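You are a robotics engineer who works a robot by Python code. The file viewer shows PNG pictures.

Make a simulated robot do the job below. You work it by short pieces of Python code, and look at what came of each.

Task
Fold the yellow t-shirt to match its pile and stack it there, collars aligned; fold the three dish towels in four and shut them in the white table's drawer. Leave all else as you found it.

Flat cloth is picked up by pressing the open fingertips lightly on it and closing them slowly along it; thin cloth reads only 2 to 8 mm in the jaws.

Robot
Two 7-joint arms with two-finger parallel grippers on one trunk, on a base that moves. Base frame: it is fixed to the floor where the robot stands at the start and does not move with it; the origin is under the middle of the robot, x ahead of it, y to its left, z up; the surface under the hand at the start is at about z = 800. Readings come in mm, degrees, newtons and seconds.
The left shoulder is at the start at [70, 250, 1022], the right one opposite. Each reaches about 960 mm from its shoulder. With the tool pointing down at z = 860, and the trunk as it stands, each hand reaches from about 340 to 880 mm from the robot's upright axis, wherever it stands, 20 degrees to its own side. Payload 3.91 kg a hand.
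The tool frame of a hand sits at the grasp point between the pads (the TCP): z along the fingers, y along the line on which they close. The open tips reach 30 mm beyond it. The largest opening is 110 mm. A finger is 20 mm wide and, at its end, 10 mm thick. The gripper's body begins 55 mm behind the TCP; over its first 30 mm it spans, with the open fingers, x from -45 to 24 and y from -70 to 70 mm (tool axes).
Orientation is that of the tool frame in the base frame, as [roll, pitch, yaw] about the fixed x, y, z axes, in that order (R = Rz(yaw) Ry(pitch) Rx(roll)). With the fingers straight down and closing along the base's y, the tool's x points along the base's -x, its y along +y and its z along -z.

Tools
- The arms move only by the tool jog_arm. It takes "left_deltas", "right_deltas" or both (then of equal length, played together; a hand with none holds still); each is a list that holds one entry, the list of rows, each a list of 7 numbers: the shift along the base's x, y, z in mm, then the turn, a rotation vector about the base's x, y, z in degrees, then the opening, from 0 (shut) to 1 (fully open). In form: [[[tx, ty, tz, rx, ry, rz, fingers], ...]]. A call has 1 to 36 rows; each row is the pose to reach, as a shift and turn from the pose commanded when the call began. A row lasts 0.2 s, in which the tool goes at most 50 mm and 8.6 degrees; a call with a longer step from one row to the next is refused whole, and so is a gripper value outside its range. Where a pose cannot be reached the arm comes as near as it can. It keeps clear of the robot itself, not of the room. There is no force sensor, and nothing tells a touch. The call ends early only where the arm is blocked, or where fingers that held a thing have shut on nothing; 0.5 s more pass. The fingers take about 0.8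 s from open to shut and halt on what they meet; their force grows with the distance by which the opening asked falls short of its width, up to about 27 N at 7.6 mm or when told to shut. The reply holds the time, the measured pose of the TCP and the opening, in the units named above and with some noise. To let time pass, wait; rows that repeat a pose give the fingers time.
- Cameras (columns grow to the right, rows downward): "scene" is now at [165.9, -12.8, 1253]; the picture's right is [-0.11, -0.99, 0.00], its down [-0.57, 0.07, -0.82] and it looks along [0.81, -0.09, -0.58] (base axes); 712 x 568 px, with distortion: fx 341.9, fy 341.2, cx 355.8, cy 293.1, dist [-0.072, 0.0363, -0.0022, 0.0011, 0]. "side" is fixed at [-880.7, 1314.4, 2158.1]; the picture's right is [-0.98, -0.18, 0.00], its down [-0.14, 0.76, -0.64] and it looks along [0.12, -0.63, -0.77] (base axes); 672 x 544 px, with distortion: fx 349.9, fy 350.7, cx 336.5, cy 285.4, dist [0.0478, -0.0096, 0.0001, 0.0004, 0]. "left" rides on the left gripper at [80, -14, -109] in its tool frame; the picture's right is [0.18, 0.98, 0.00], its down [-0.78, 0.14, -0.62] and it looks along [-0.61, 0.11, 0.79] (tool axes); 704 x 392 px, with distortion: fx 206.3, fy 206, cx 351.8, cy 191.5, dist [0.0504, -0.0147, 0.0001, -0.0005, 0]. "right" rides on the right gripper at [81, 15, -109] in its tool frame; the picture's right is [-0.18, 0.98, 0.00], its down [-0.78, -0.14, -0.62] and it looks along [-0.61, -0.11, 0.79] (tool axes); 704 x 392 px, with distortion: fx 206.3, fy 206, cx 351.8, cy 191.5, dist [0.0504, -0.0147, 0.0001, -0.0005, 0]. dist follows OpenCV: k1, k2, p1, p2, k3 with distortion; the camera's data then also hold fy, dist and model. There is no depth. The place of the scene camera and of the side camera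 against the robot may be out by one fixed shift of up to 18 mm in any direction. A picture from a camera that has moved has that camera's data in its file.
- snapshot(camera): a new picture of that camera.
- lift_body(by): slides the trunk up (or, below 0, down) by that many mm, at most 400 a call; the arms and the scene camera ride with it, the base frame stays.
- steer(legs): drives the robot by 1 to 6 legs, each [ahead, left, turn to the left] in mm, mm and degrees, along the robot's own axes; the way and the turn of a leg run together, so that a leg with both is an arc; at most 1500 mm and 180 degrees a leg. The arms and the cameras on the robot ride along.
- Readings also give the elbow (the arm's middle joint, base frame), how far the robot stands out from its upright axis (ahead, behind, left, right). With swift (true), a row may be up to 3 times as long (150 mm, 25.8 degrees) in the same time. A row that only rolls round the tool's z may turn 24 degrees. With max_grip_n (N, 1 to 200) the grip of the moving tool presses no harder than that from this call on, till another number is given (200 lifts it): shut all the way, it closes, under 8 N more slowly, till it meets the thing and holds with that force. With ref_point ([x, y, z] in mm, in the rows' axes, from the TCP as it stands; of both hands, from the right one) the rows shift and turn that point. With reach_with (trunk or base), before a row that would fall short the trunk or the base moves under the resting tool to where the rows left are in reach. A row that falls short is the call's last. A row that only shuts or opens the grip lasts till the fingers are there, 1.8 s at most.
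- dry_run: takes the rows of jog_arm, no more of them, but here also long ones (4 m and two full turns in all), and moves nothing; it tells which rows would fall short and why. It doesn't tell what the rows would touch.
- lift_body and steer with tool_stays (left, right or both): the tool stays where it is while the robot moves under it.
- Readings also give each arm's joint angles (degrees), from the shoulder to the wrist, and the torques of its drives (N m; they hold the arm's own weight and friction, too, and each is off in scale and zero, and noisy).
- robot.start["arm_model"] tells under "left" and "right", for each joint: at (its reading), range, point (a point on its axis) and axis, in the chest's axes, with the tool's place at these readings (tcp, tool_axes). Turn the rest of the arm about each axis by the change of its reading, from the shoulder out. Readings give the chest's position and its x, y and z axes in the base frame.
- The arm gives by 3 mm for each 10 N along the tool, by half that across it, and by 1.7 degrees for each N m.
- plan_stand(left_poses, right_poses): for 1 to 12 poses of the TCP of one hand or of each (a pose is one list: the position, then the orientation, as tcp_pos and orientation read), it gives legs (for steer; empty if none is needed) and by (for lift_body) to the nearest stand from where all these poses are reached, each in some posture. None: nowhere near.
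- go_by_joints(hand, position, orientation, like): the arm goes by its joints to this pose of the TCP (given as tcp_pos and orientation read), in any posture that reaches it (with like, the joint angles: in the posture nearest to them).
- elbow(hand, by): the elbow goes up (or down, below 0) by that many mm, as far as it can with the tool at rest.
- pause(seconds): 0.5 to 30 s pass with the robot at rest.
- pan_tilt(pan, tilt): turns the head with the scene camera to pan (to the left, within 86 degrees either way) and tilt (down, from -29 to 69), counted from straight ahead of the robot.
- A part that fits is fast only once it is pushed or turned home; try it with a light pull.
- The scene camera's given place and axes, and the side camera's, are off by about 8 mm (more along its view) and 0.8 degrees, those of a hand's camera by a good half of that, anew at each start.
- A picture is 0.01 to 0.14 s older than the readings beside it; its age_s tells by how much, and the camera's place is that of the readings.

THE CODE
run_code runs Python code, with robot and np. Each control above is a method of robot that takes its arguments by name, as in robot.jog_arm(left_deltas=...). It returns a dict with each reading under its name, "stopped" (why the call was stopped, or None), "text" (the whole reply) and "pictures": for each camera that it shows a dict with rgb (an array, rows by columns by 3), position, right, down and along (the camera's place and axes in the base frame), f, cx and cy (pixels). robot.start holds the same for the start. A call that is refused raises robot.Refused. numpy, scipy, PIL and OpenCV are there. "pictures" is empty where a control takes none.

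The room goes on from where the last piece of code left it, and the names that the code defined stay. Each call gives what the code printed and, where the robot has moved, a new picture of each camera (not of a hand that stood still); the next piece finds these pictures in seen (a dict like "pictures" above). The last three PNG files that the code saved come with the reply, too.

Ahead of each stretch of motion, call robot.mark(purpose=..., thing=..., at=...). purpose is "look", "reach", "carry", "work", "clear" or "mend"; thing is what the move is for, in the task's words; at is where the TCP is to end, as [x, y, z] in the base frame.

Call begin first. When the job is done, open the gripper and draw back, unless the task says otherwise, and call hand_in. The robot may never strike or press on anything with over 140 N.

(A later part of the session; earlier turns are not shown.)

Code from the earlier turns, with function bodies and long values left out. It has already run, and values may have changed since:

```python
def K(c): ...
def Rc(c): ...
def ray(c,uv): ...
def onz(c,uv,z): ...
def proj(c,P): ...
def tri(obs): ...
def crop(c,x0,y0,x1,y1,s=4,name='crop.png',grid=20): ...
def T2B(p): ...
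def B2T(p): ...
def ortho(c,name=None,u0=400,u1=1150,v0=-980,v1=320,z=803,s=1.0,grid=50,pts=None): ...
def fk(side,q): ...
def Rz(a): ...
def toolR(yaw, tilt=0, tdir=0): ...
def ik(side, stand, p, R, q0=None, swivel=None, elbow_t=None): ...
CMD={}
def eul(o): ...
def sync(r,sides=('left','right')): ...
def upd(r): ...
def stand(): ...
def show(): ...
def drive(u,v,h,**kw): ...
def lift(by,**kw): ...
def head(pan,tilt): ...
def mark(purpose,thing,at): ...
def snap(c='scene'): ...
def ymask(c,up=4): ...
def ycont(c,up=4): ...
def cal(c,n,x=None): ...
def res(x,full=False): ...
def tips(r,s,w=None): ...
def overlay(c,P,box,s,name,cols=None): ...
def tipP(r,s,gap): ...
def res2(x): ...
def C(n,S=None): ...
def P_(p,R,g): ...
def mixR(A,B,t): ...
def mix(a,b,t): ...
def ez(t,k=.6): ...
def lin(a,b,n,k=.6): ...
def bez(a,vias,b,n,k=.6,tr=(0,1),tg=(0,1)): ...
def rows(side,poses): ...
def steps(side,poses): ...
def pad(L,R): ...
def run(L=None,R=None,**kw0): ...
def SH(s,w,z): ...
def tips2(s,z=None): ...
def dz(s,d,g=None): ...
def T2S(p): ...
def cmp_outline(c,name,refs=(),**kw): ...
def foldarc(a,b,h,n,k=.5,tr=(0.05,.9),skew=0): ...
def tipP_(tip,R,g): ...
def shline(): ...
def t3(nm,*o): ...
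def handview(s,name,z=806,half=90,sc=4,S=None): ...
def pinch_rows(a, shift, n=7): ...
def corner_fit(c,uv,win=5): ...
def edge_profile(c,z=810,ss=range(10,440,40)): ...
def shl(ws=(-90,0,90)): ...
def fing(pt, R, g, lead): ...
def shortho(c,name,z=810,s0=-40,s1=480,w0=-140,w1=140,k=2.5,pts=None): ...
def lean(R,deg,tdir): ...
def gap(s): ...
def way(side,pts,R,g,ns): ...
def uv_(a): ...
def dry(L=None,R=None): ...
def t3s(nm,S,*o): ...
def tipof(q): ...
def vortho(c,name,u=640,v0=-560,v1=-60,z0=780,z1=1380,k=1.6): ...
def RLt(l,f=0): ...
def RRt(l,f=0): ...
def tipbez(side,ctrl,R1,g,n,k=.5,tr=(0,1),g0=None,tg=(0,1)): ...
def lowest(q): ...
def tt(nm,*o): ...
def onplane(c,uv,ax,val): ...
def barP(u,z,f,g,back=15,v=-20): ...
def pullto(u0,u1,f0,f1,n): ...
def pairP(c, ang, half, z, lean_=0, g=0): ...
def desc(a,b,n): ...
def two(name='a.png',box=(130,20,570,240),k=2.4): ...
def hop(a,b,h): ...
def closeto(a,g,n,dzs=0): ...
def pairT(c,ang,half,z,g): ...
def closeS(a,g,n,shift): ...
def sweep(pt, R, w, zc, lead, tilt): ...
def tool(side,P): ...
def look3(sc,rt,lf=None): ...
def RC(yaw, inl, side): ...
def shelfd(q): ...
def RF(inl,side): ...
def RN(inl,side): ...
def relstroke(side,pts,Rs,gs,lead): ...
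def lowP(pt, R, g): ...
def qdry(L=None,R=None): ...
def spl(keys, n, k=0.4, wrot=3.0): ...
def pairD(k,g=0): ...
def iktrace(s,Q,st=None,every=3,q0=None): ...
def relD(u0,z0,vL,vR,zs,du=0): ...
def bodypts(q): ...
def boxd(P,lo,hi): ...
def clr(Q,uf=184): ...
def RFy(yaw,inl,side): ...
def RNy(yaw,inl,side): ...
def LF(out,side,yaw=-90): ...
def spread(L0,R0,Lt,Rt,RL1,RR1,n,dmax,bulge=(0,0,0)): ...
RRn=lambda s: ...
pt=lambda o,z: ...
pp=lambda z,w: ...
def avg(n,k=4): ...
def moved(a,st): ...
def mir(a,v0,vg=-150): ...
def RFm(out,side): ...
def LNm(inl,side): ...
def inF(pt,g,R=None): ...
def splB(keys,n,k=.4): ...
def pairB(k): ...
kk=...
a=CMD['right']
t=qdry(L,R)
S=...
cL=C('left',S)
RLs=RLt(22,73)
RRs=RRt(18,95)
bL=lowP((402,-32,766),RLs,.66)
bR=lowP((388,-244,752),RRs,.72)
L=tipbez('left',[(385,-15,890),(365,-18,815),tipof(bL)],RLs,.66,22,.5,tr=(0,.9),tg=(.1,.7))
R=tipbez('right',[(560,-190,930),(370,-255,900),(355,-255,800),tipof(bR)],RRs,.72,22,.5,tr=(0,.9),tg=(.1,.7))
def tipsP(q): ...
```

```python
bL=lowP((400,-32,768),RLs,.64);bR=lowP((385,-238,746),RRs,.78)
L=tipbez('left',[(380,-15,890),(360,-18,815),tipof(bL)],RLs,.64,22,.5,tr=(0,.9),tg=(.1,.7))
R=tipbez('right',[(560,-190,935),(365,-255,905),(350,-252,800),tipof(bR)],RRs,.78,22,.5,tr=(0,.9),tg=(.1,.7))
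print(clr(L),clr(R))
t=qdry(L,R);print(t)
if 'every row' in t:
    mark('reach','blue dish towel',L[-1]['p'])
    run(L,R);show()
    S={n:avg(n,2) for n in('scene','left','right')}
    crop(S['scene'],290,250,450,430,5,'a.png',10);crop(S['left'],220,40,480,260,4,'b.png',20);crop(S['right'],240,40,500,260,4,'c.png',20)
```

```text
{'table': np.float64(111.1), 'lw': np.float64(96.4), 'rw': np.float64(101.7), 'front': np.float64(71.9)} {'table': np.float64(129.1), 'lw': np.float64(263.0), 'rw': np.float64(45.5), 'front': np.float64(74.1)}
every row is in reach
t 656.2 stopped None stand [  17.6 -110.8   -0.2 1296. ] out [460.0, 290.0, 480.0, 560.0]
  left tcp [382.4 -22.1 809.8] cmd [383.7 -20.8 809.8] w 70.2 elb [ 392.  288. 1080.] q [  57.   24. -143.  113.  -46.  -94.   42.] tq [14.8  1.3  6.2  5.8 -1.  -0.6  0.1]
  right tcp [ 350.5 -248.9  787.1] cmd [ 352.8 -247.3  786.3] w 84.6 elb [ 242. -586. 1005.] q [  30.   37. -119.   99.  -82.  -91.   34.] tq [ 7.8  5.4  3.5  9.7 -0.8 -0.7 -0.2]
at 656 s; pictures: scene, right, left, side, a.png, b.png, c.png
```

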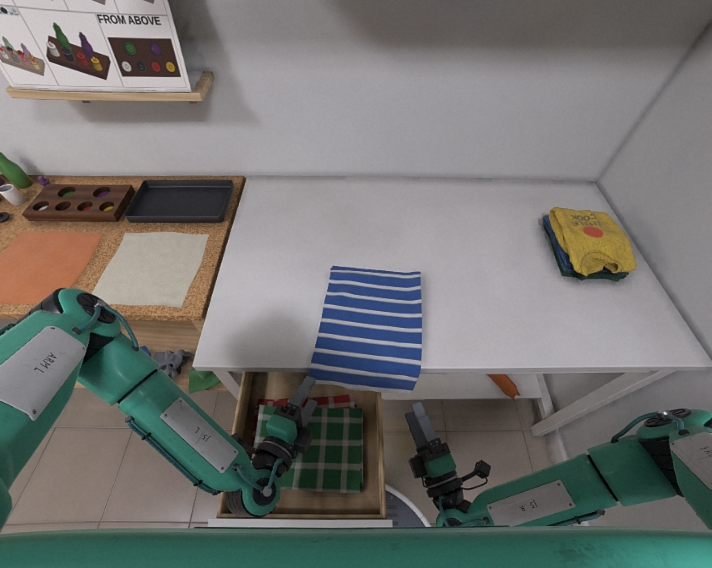

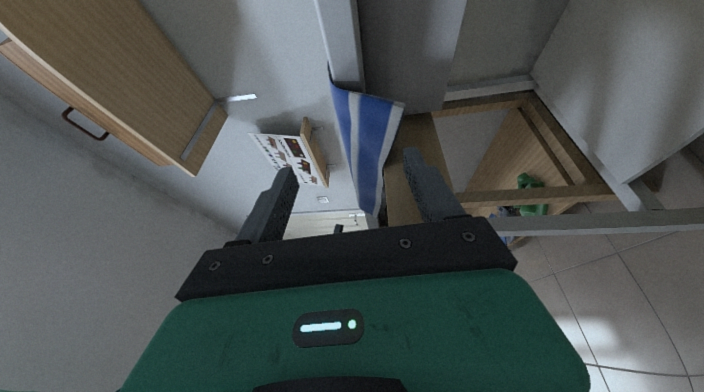

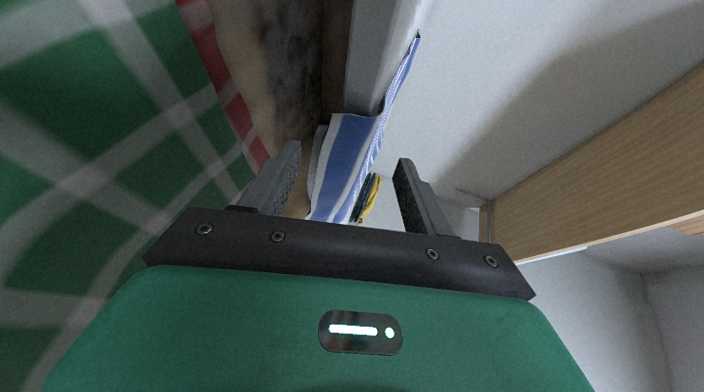

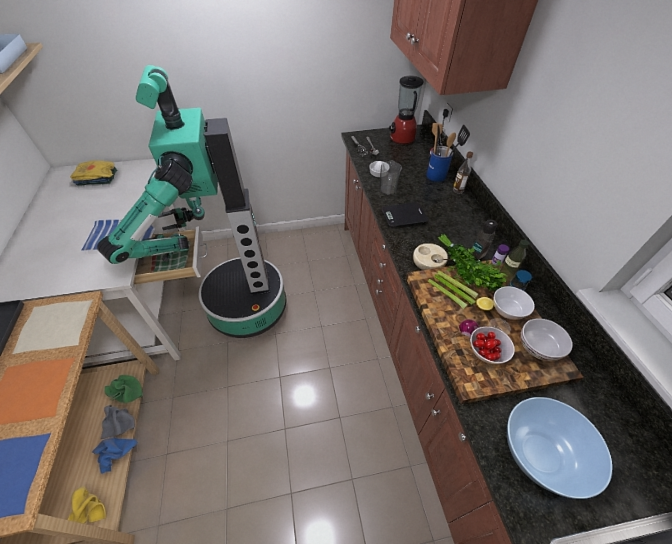

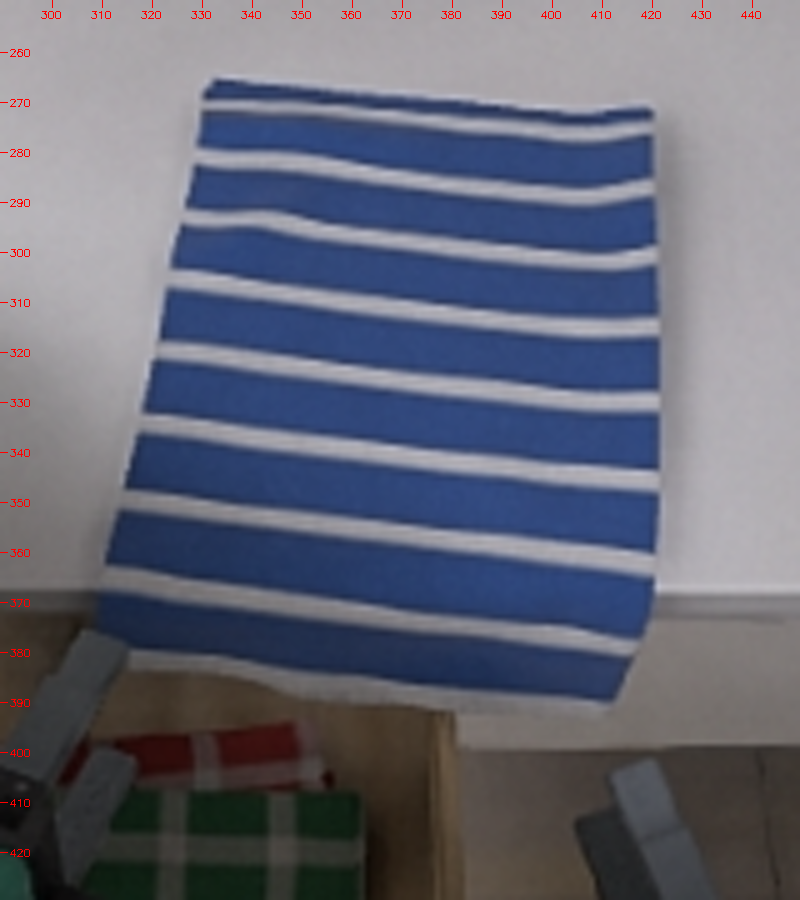

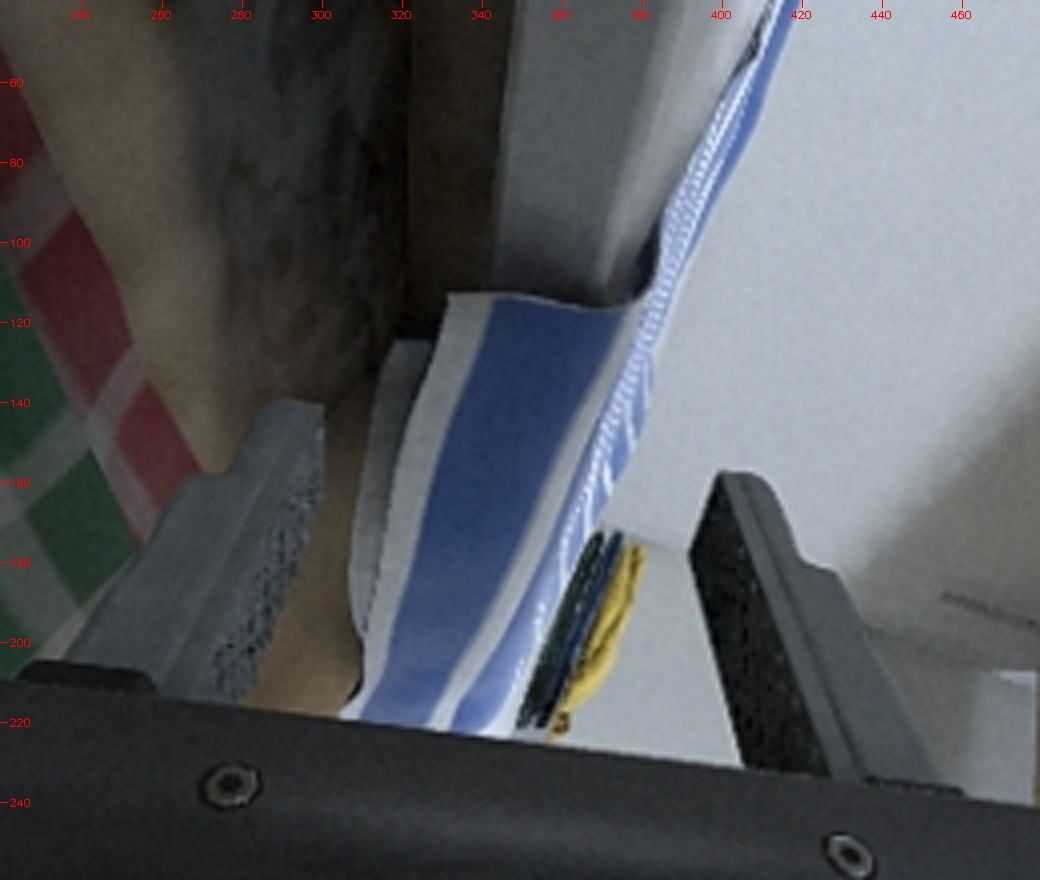

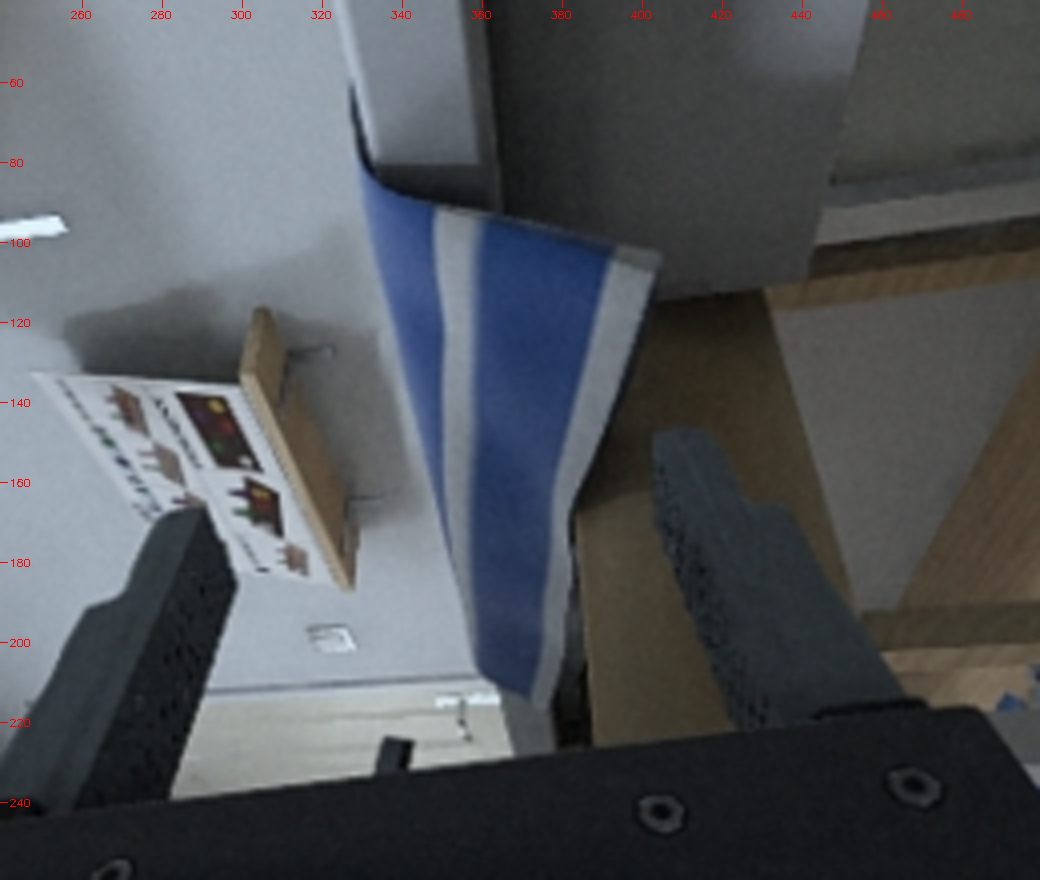

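```python
cL=C('left',S);cR=C('right',S)
t3s('R corner',S,('scene',(412,393)),('right',(405,103)))
t3s('R st8',S,('scene',(417.5,379.5)),('right',(354,92)))
for u in(420,425,430,435,440,445):
    print(u,'Ltop',onplane(cL,(332,112.5),0,u).round(1),'Llow',onplane(cL,(318,124),0,u).round(1),onplane(cL,(311,150),0,u).round(1),'R',onplane(cR,(405,103),0,u).round(1),onplane(cR,(397,130),0,u).round(1))
print('table',onplane(cR,(363,80),0,456).round(1),onplane(cR,(333,78),0,456).round(1),onplane(cL,(343,105),0,454).round(1))
```

```text
R corner [ 424.9 -251.8  738.3] [3.1 8.9]
R st8 [ 440.1 -259.3  780.4] [2.9 8.1]
420 Ltop [420.   -2.9 780.9] Llow [420.  -18.  770.8] [420.  -51.  764.8] R [ 420.  -263.3  741.8] [ 420.  -237.6  747.6]
425 Ltop [425.   -7.4 779.1] Llow [425.  -23.2 768.6] [425.  -57.7 762.3] R [ 425.  -259.8  741.2] [ 425.  -233.3  747.1]
430 Ltop [430.  -11.9 777.3] Llow [430.  -28.4 766.4] [430.  -64.4 759.8] R [ 430.  -256.4  740.5] [ 430.  -229.   746.7]
435 Ltop [435.  -16.3 775.5] Llow [435.  -33.5 764.1] [435.  -71.1 757.3] R [ 435.  -252.9  739.9] [ 435.  -224.7  746.2]
440 Ltop [440.  -20.8 773.8] Llow [440.  -38.7 761.9] [440.  -77.7 754.8] R [ 440.  -249.4  739.2] [ 440.  -220.4  745.8]
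445 Ltop [445.  -25.3 772. ] Llow [445.  -43.9 759.7] [445.  -84.4 752.3] R [ 445.  -246.   738.6] [ 445.  -216.   745.3]
table [ 456.  -266.7  774.6] [ 456.  -272.4  800.5] [454.  -21.6 777.8]
at 656 s; pictures: none, as the robot has not moved
```

```python
vL,vR=-57,-241
pl=[(416,vL+10,754),(436,vL+1,747),(457,vL,745),(461,vL,752),(460,vL,760),(455,vL,767),(447,vL,774),(441,vL,782),(438,vL,791),(438,vL,799)]
pr=[(405,vR+2,733),(430,vR+1,729),(448,vR,731),(452,vR,740),(450,vR,750),(444,vR,760),(434,vR,772),(424,vR,783),(416,vR,793),(413,vR,801)]
gl=[.78,.85,.85,.78,.7,.62,.55,.48,.42,.4];gr=[.88,.9,.9,.82,.74,.66,.57,.5,.43,.4]
L=[lowP(p,RLs,g) for p,g in zip(pl,gl)];R=[lowP(p,RRs,g) for p,g in zip(pr,gr)]
print(clr(L),clr(R),min(bodypts(q)[:,2].min() for q in L))
t=qdry(L,R);print(t)
if 'every row' in t:
    mark('reach','blue dish towel',L[-1]['p'])
    run(L,R);show()
    S=look3((280,310,450,430),(240,60,500,260),(220,60,480,260))
```

```text
{'table': np.float64(47.4), 'lw': np.float64(113.7), 'rw': np.float64(96.1), 'front': np.float64(106.0)} {'table': np.float64(78.1), 'lw': np.float64(354.5), 'rw': np.float64(46.5), 'front': np.float64(105.0)} 743.1793271370848
every row is in reach
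t 658.9 stopped None stand [  17.6 -110.8   -0.2 1296.1] out [440.0, 290.0, 530.0, 580.0]
  left tcp [416.9 -47.1 828.2] cmd [417.8 -45.8 828.2] w 43.3 elb [ 347.  333. 1058.] q [  49.   31. -125.  113.  -49.  -80.   31.] tq [14.2  1.5  7.5  6.1 -0.9 -0.5  0. ]
  right tcp [ 380.2 -252.2  821.6] cmd [ 382.7 -250.3  820.4] w 44.5 elb [ 254. -603. 1026.] q [  34.   40. -118.  104.  -81.  -88.   32.] tq [ 8.3  6.3  4.  10.4 -0.9 -0.8 -0.1]
at 659 s; pictures: scene, right, left, side, a.png, b.png, c.png
```

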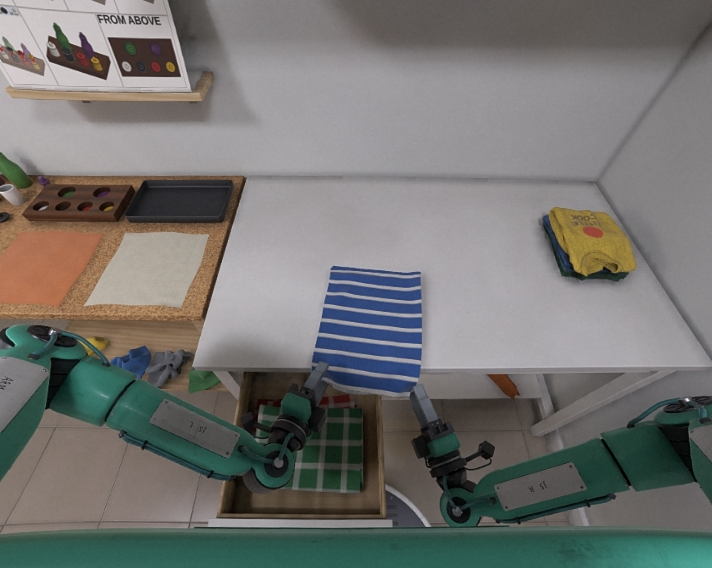

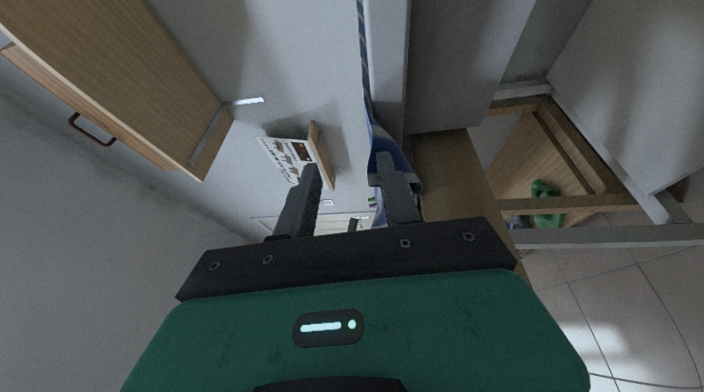

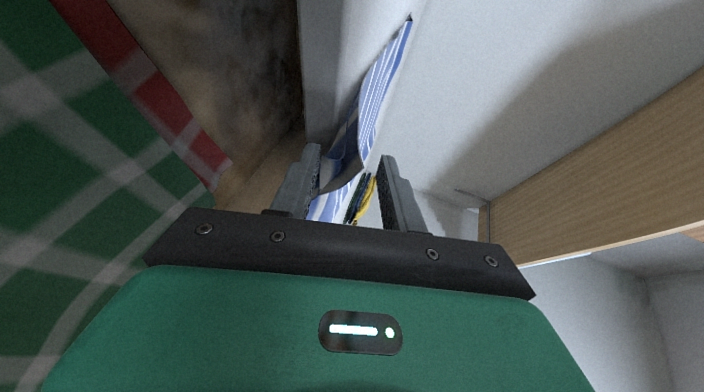

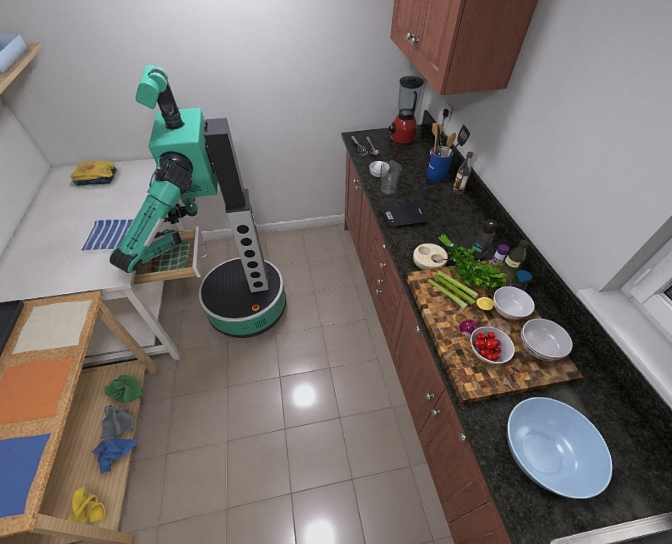

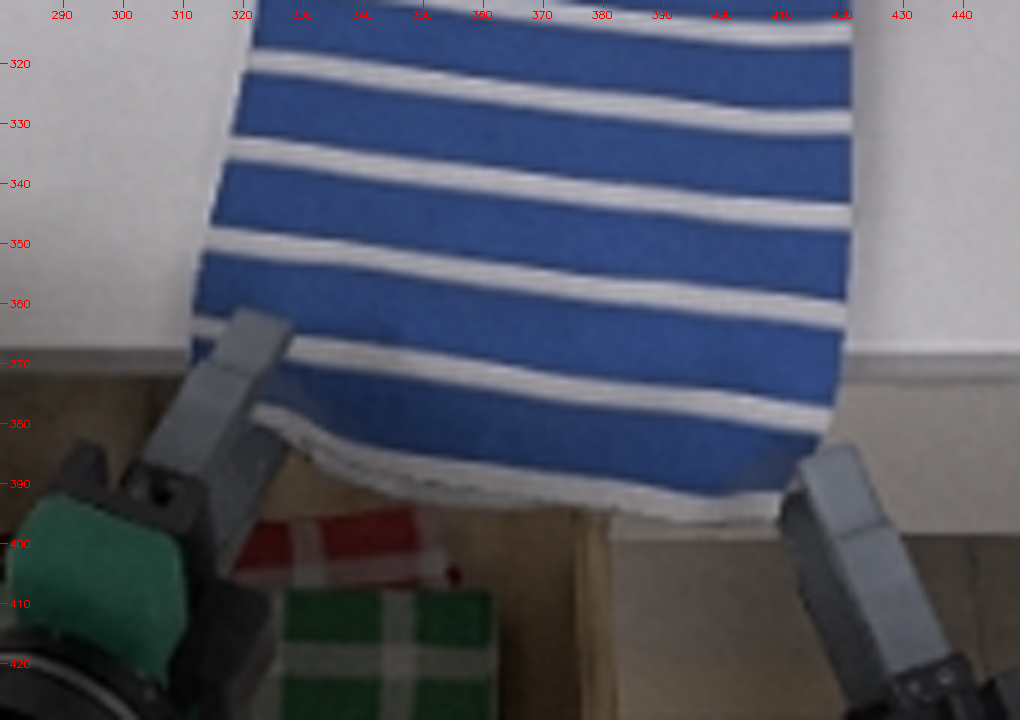

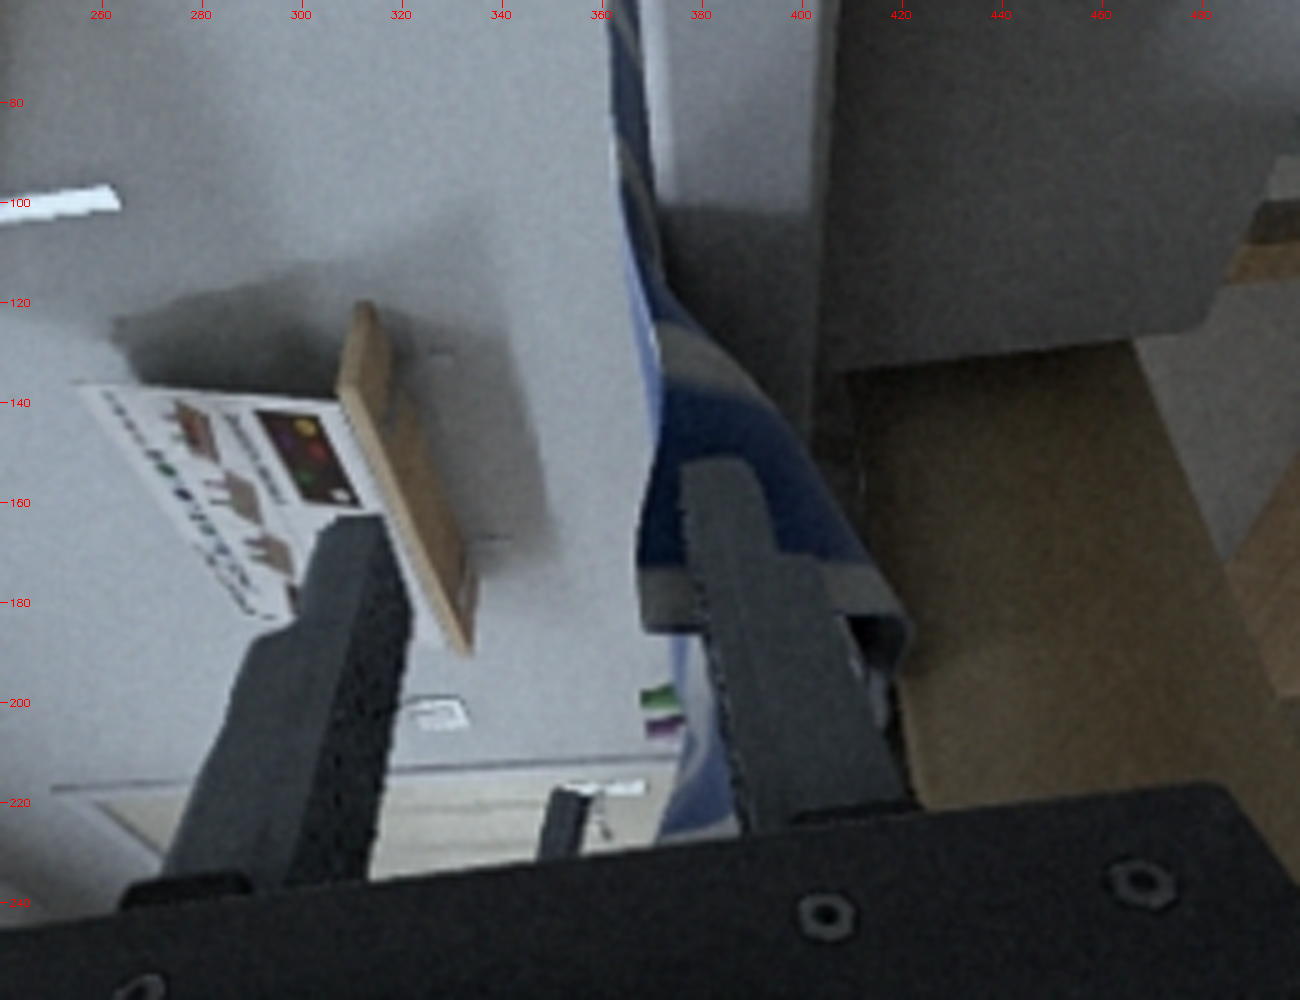

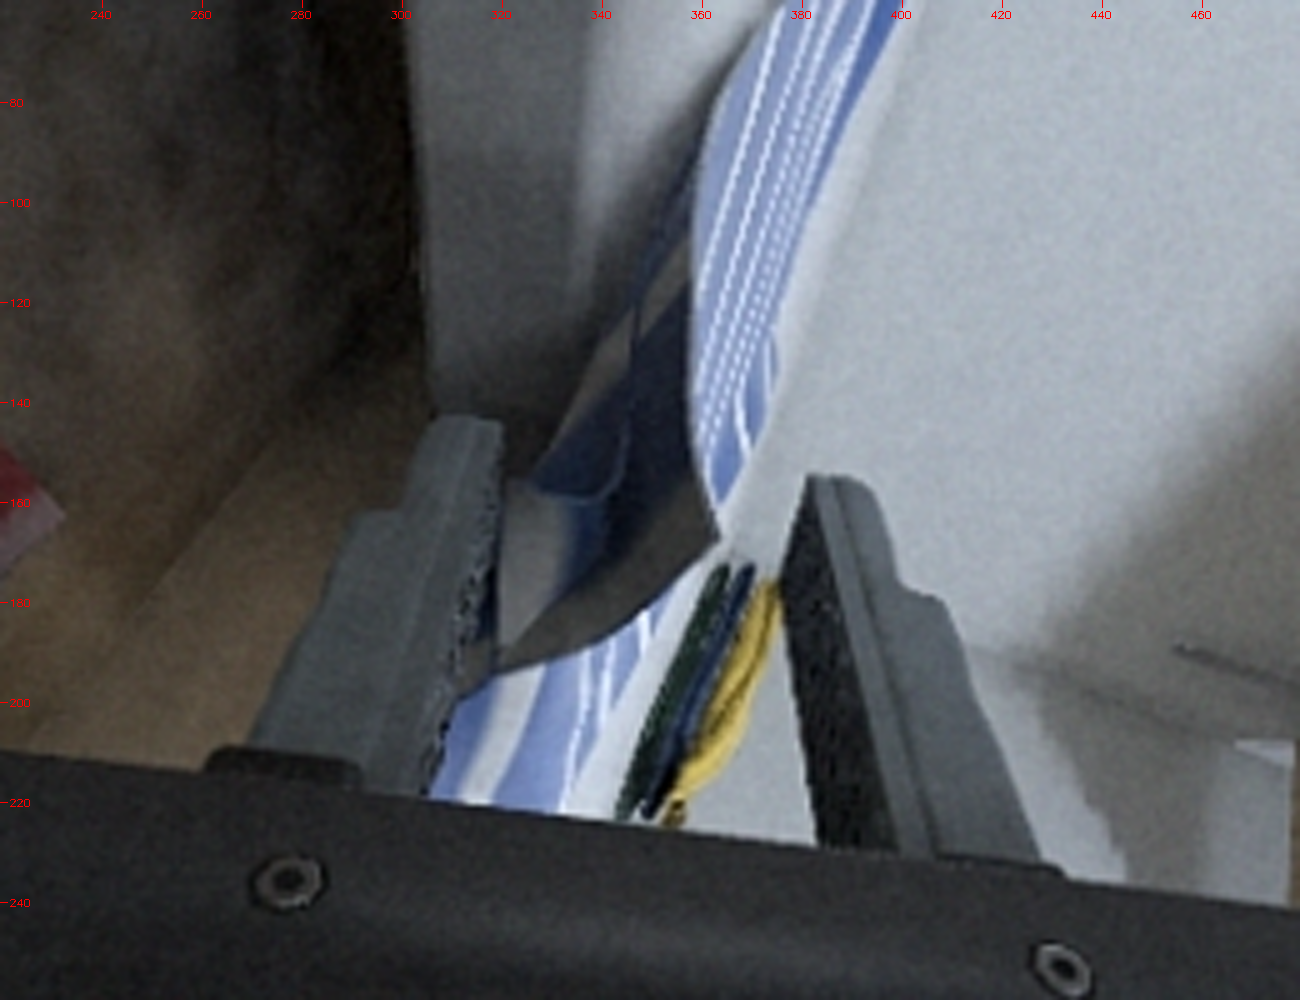

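```python
S={n:avg(n,4) for n in('scene','left','right','side')}
def gam(c,g=.55):
    d=dict(c);d['rgb']=(255*(c['rgb']/255.)**g).astype(np.uint8);return d
crop(gam(S['left']),290,100,400,225,9,'a.png',10);crop(gam(S['right']),340,100,450,230,9,'b.png',10);crop(gam(S['scene'],.7),300,350,440,415,9,'c.png',10)
P=t3s('R top corner',S,('scene',(409.5,395)),('right',(367.5,185.5)));print(tool('right',P))
P=t3s('R st8 top',S,('scene',(417.5,380)),('right',(371,130)));print(tool('right',P))
cL=C('left',S);cR=C('right',S)
print([ (onplane(cR,(421,188),1,v).round(0)) for v in(-230,-220,-210,-200)])
print([ (onplane(cR,(367.5,185.5),1,v).round(0)) for v in(-260,-250,-240,-230,-220)])
for uv in[(364,167),(320,156),(343,156),(319,193)]: print(uv,[ (onplane(cL,uv,1,v).round(0)) for v in(-20,-30,-40,-50,-60)])
```

```text
R top corner [ 395.8 -229.5  808.4] [1.8 4.4]
[-17.1  14.6  20.6]
R st8 top [ 431.4 -253.3  801.9] [2.6 7.1]
[16.3 24.3 46.4]
[array([ 394., -230.,  768.]), array([ 400., -220.,  766.]), array([ 407., -210.,  765.]), array([ 414., -200.,  763.])]
[array([ 378., -260.,  806.]), array([ 386., -250.,  808.]), array([ 393., -240.,  809.]), array([ 400., -230.,  810.]), array([ 407., -220.,  811.])]
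(364, 167) [array([415., -20., 834.]), array([423., -30., 834.]), array([431., -40., 833.]), array([439., -50., 833.]), array([446., -60., 833.])]
(320, 156) [array([411., -20., 810.]), array([418., -30., 807.]), array([425., -40., 804.]), array([433., -50., 801.]), array([440., -60., 798.])]
(343, 156) [array([417., -20., 821.]), array([425., -30., 819.]), array([433., -40., 817.]), array([441., -50., 816.]), array([448., -60., 814.])]
(319, 193) [array([390., -20., 819.]), array([395., -30., 817.]), array([400., -40., 815.]), array([405., -50., 813.]), array([410., -60., 811.])]
at 659 s; pictures: a.png, b.png, c.png
```

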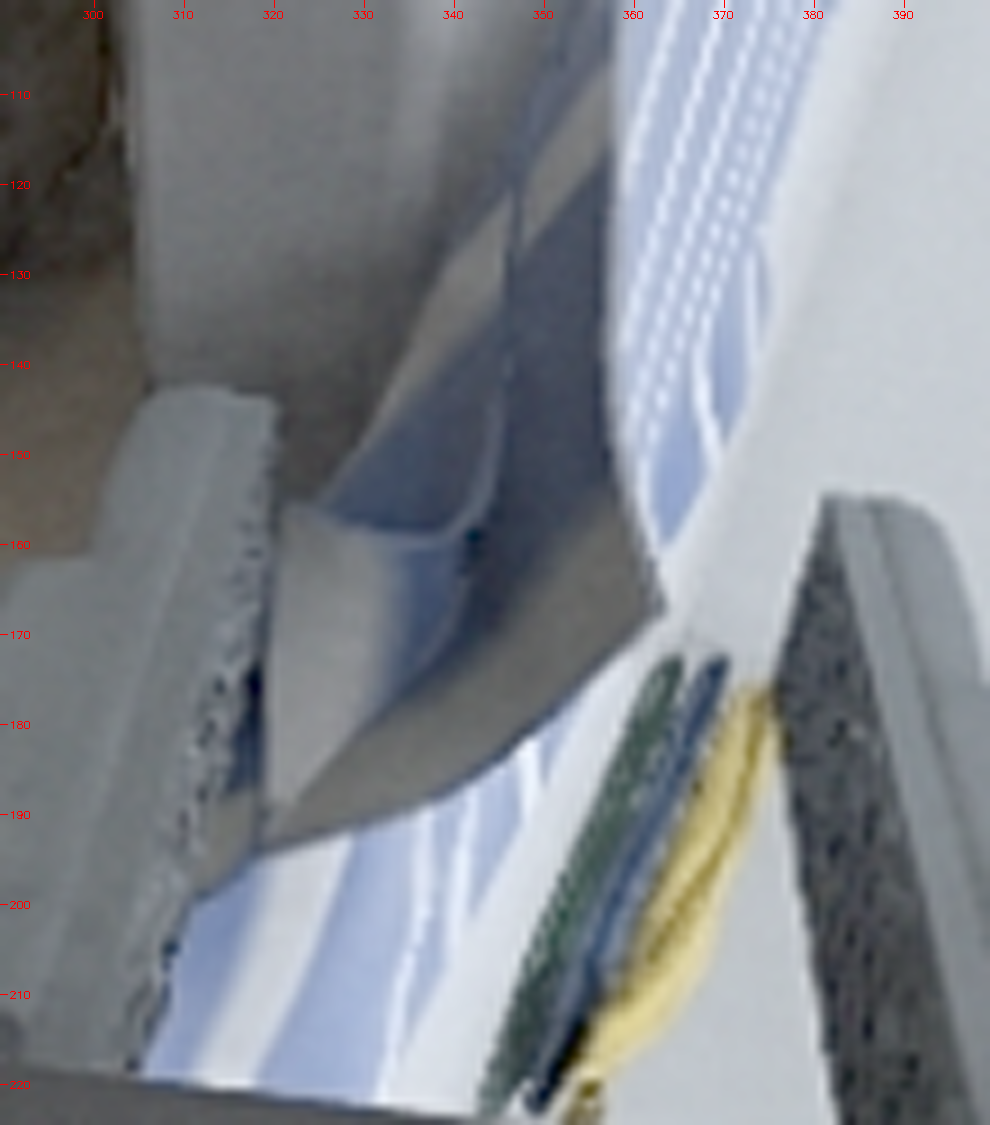

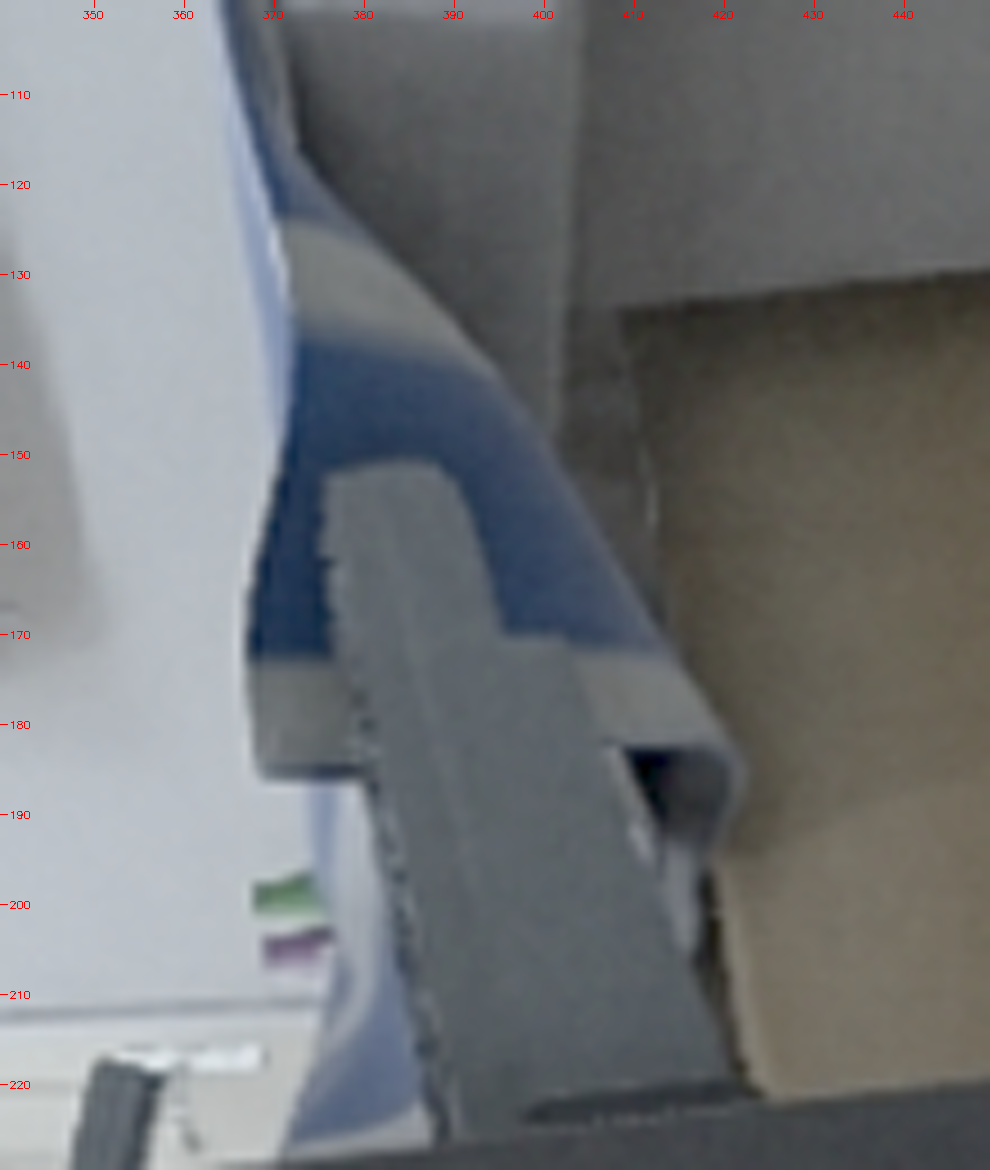

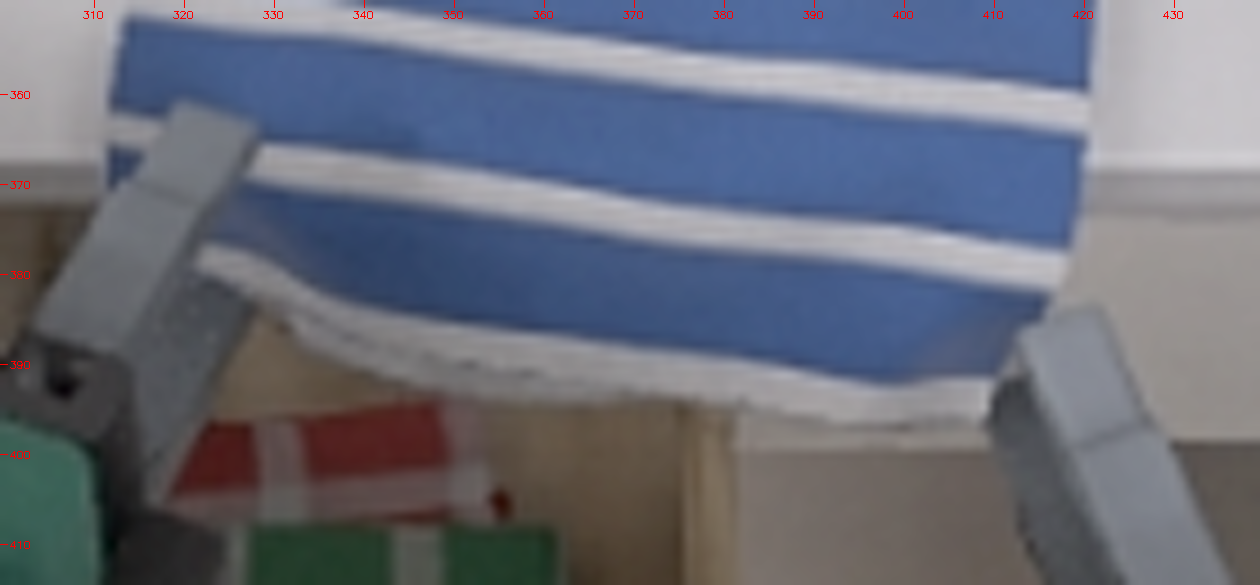

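```python
pl2=[(431,vL,795),(428,vL,785),(428,vL,772),(427,vL+1,758),(424,vL+3,748)]
pr2=[(407,vR-2,792),(404,vR-3,776),(404,vR-2,758),(405,vR,740),(405,vR+3,728)]
L=[lowP(p,RLs,g) for p,g in zip(pl2,[.42,.5,.62,.75,.85])];R=[lowP(p,RRs,g) for p,g in zip(pr2,[.45,.57,.7,.82,.9])]
print(min(bodypts(q)[:,2].min() for q in L))
mark('mend','blue dish towel',L[-1]['p'])
run(L,R);show()
S={n:avg(n,3) for n in('scene','left','right')}
crop(gam(S['left'],.7),260,80,420,230,6,'a.png',10);crop(gam(S['right'],.7),290,60,450,230,6,'b.png',10);crop(gam(S['scene'],.7),300,350,440,415,9,'c.png',10)
```

```text
746.1793271370848
t 660.9 stopped None stand [  17.6 -110.8   -0.2 1296. ] out [440.0, 290.0, 520.0, 550.0]
  left tcp [409.7 -43.6 801. ] cmd [411.1 -42.8 800.8] w 93.2 elb [ 333.  331. 1043.] q [  46.   31. -124.  109.  -52.  -79.   33.] tq [13.3  2.3  7.2  6.5 -0.9 -0.5  0. ]
  right tcp [ 370.3 -248.8  775.4] cmd [ 372.3 -247.3  774.8] w 98.7 elb [ 247. -579. 1003.] q [  31.   36. -118.   95.  -82.  -90.   37.] tq [ 8.8  5.7  4.3  9.7 -0.7 -0.6 -0.2]
at 661 s; pictures: scene, right, left, side, a.png, b.png, c.png
```

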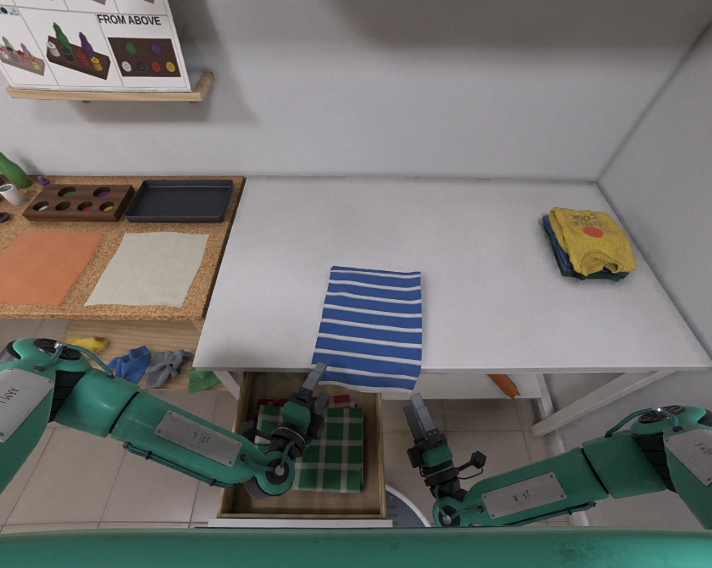

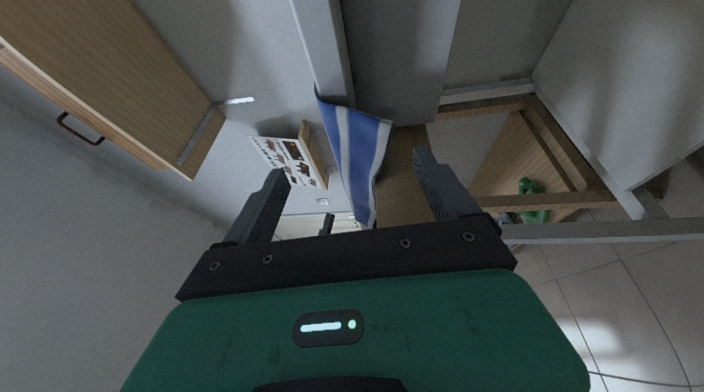

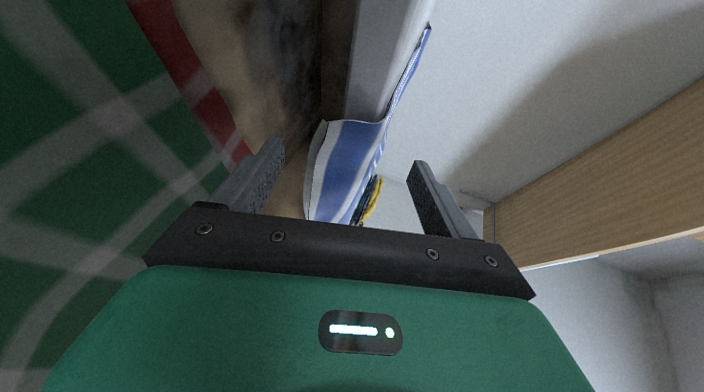

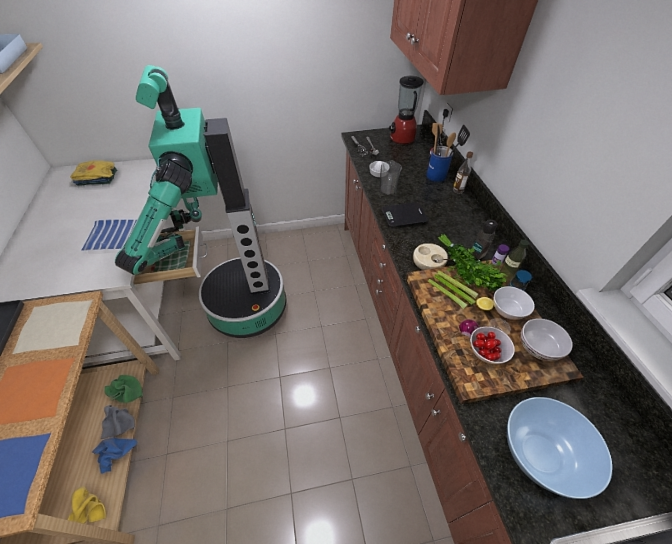

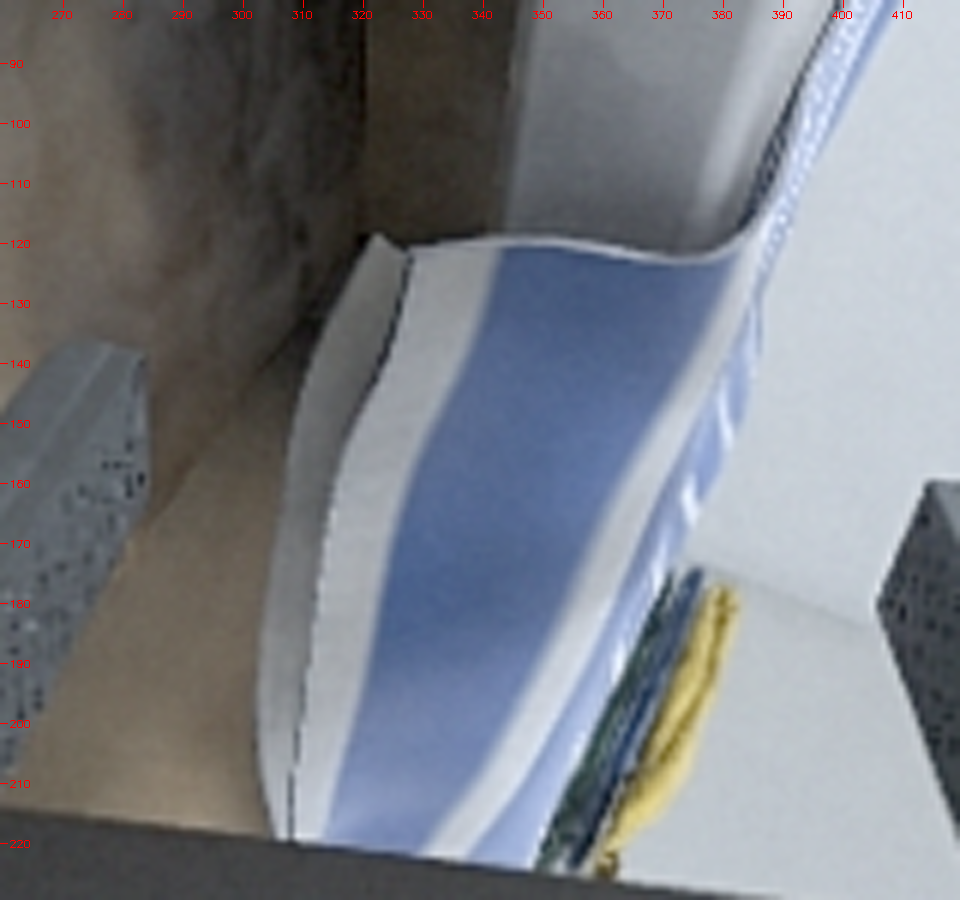

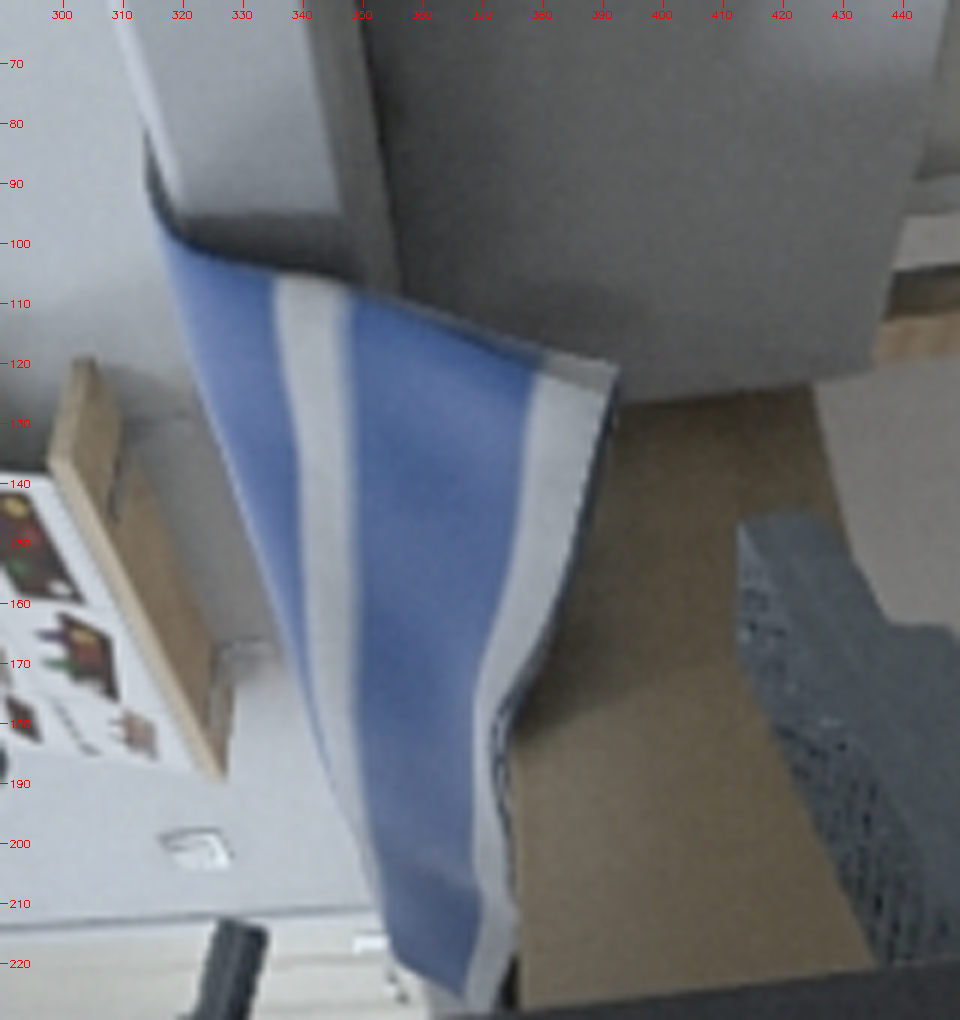

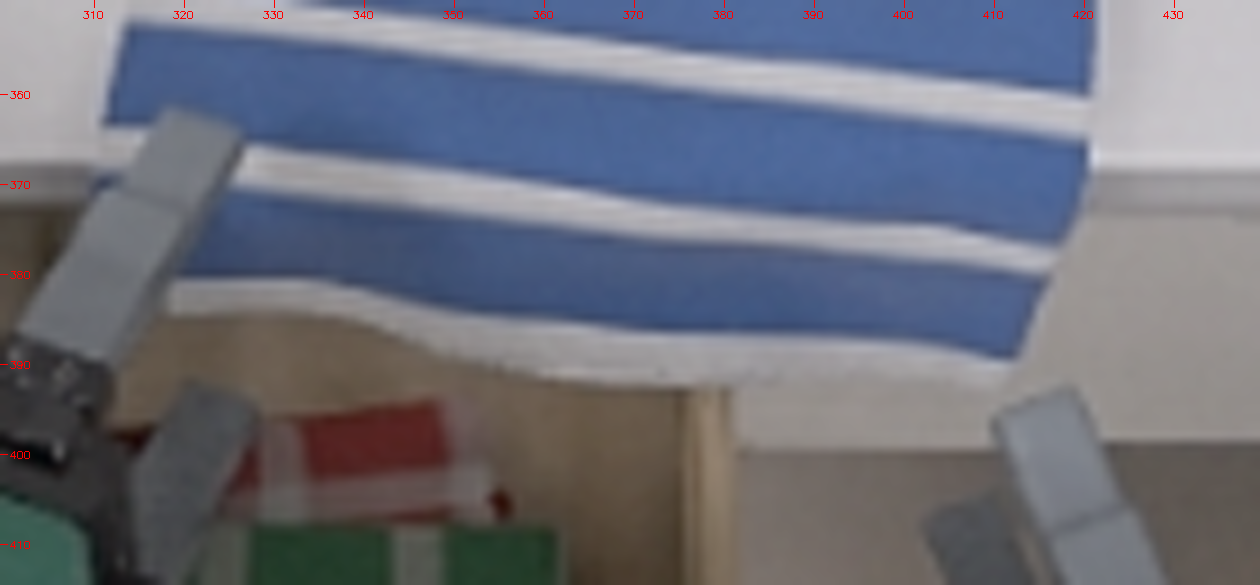

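```python
cL=C('left',S);cR=C('right',S);cS=C('scene',S)
t3s('R corner',S,('scene',(412,392.5)),('right',(392.5,120.5)))
for u in(425,430,435,440,445,450,455):
    print(u,'Ltop',onplane(cL,(328,121),0,u).round(0),onplane(cL,(318,150),0,u).round(0),'Llow',onplane(cL,(322,118.5),0,u).round(0),onplane(cL,(311,138),0,u).round(0),onplane(cL,(307,155),0,u).round(0),'R',onplane(cR,(392.5,120.5),0,u).round(0),onplane(cR,(387,148),0,u).round(0))
for uv in[(320,384.5),(330,384),(395,391),(405,391.5)]: print(uv,[onplane(cS,uv,2,z).round(0) for z in(745,760,775)])
```

```text
R corner [ 426.  -251.2  738.6] [2.9 8.6]
425 Ltop [425. -12. 778.] [425. -40. 772.] Llow [425. -12. 774.] [425. -31. 767.] [425. -51. 764.] R [ 425. -260.  741.] [ 425. -231.  746.]
430 Ltop [430. -17. 776.] [430. -47. 770.] Llow [430. -17. 772.] [430. -37. 764.] [430. -58. 761.] R [ 430. -256.  741.] [ 430. -226.  746.]
435 Ltop [435. -22. 774.] [435. -54. 768.] Llow [435. -22. 770.] [435. -44. 762.] [435. -66. 758.] R [ 435. -252.  741.] [ 435. -221.  746.]
440 Ltop [440. -26. 772.] [440. -60. 766.] Llow [440. -26. 768.] [440. -50. 759.] [440. -73. 755.] R [ 440. -248.  740.] [ 440. -216.  746.]
445 Ltop [445. -31. 770.] [445. -67. 763.] Llow [445. -31. 765.] [445. -56. 757.] [445. -80. 753.] R [ 445. -244.  740.] [ 445. -211.  746.]
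450 Ltop [450. -36. 768.] [450. -73. 761.] Llow [450. -36. 763.] [450. -62. 754.] [450. -87. 750.] R [ 450. -240.  740.] [ 450. -206.  746.]
455 Ltop [455. -41. 766.] [455. -80. 759.] Llow [455. -41. 761.] [455. -68. 752.] [455. -94. 747.] R [ 455. -236.  739.] [ 455. -201.  746.]
(320, 384.5) [array([440., -36., 745.]), array([435., -37., 760.]), array([429., -38., 775.])]
(330, 384) [array([441., -59., 745.]), array([436., -59., 760.]), array([430., -60., 775.])]
(395, 391) [array([ 423., -206.,  745.]), array([ 418., -204.,  760.]), array([ 413., -202.,  775.])]
(405, 391.5) [array([ 422., -229.,  745.]), array([ 417., -227.,  760.]), array([ 411., -224.,  775.])]
at 661 s; pictures: none, as the robot has not moved
```

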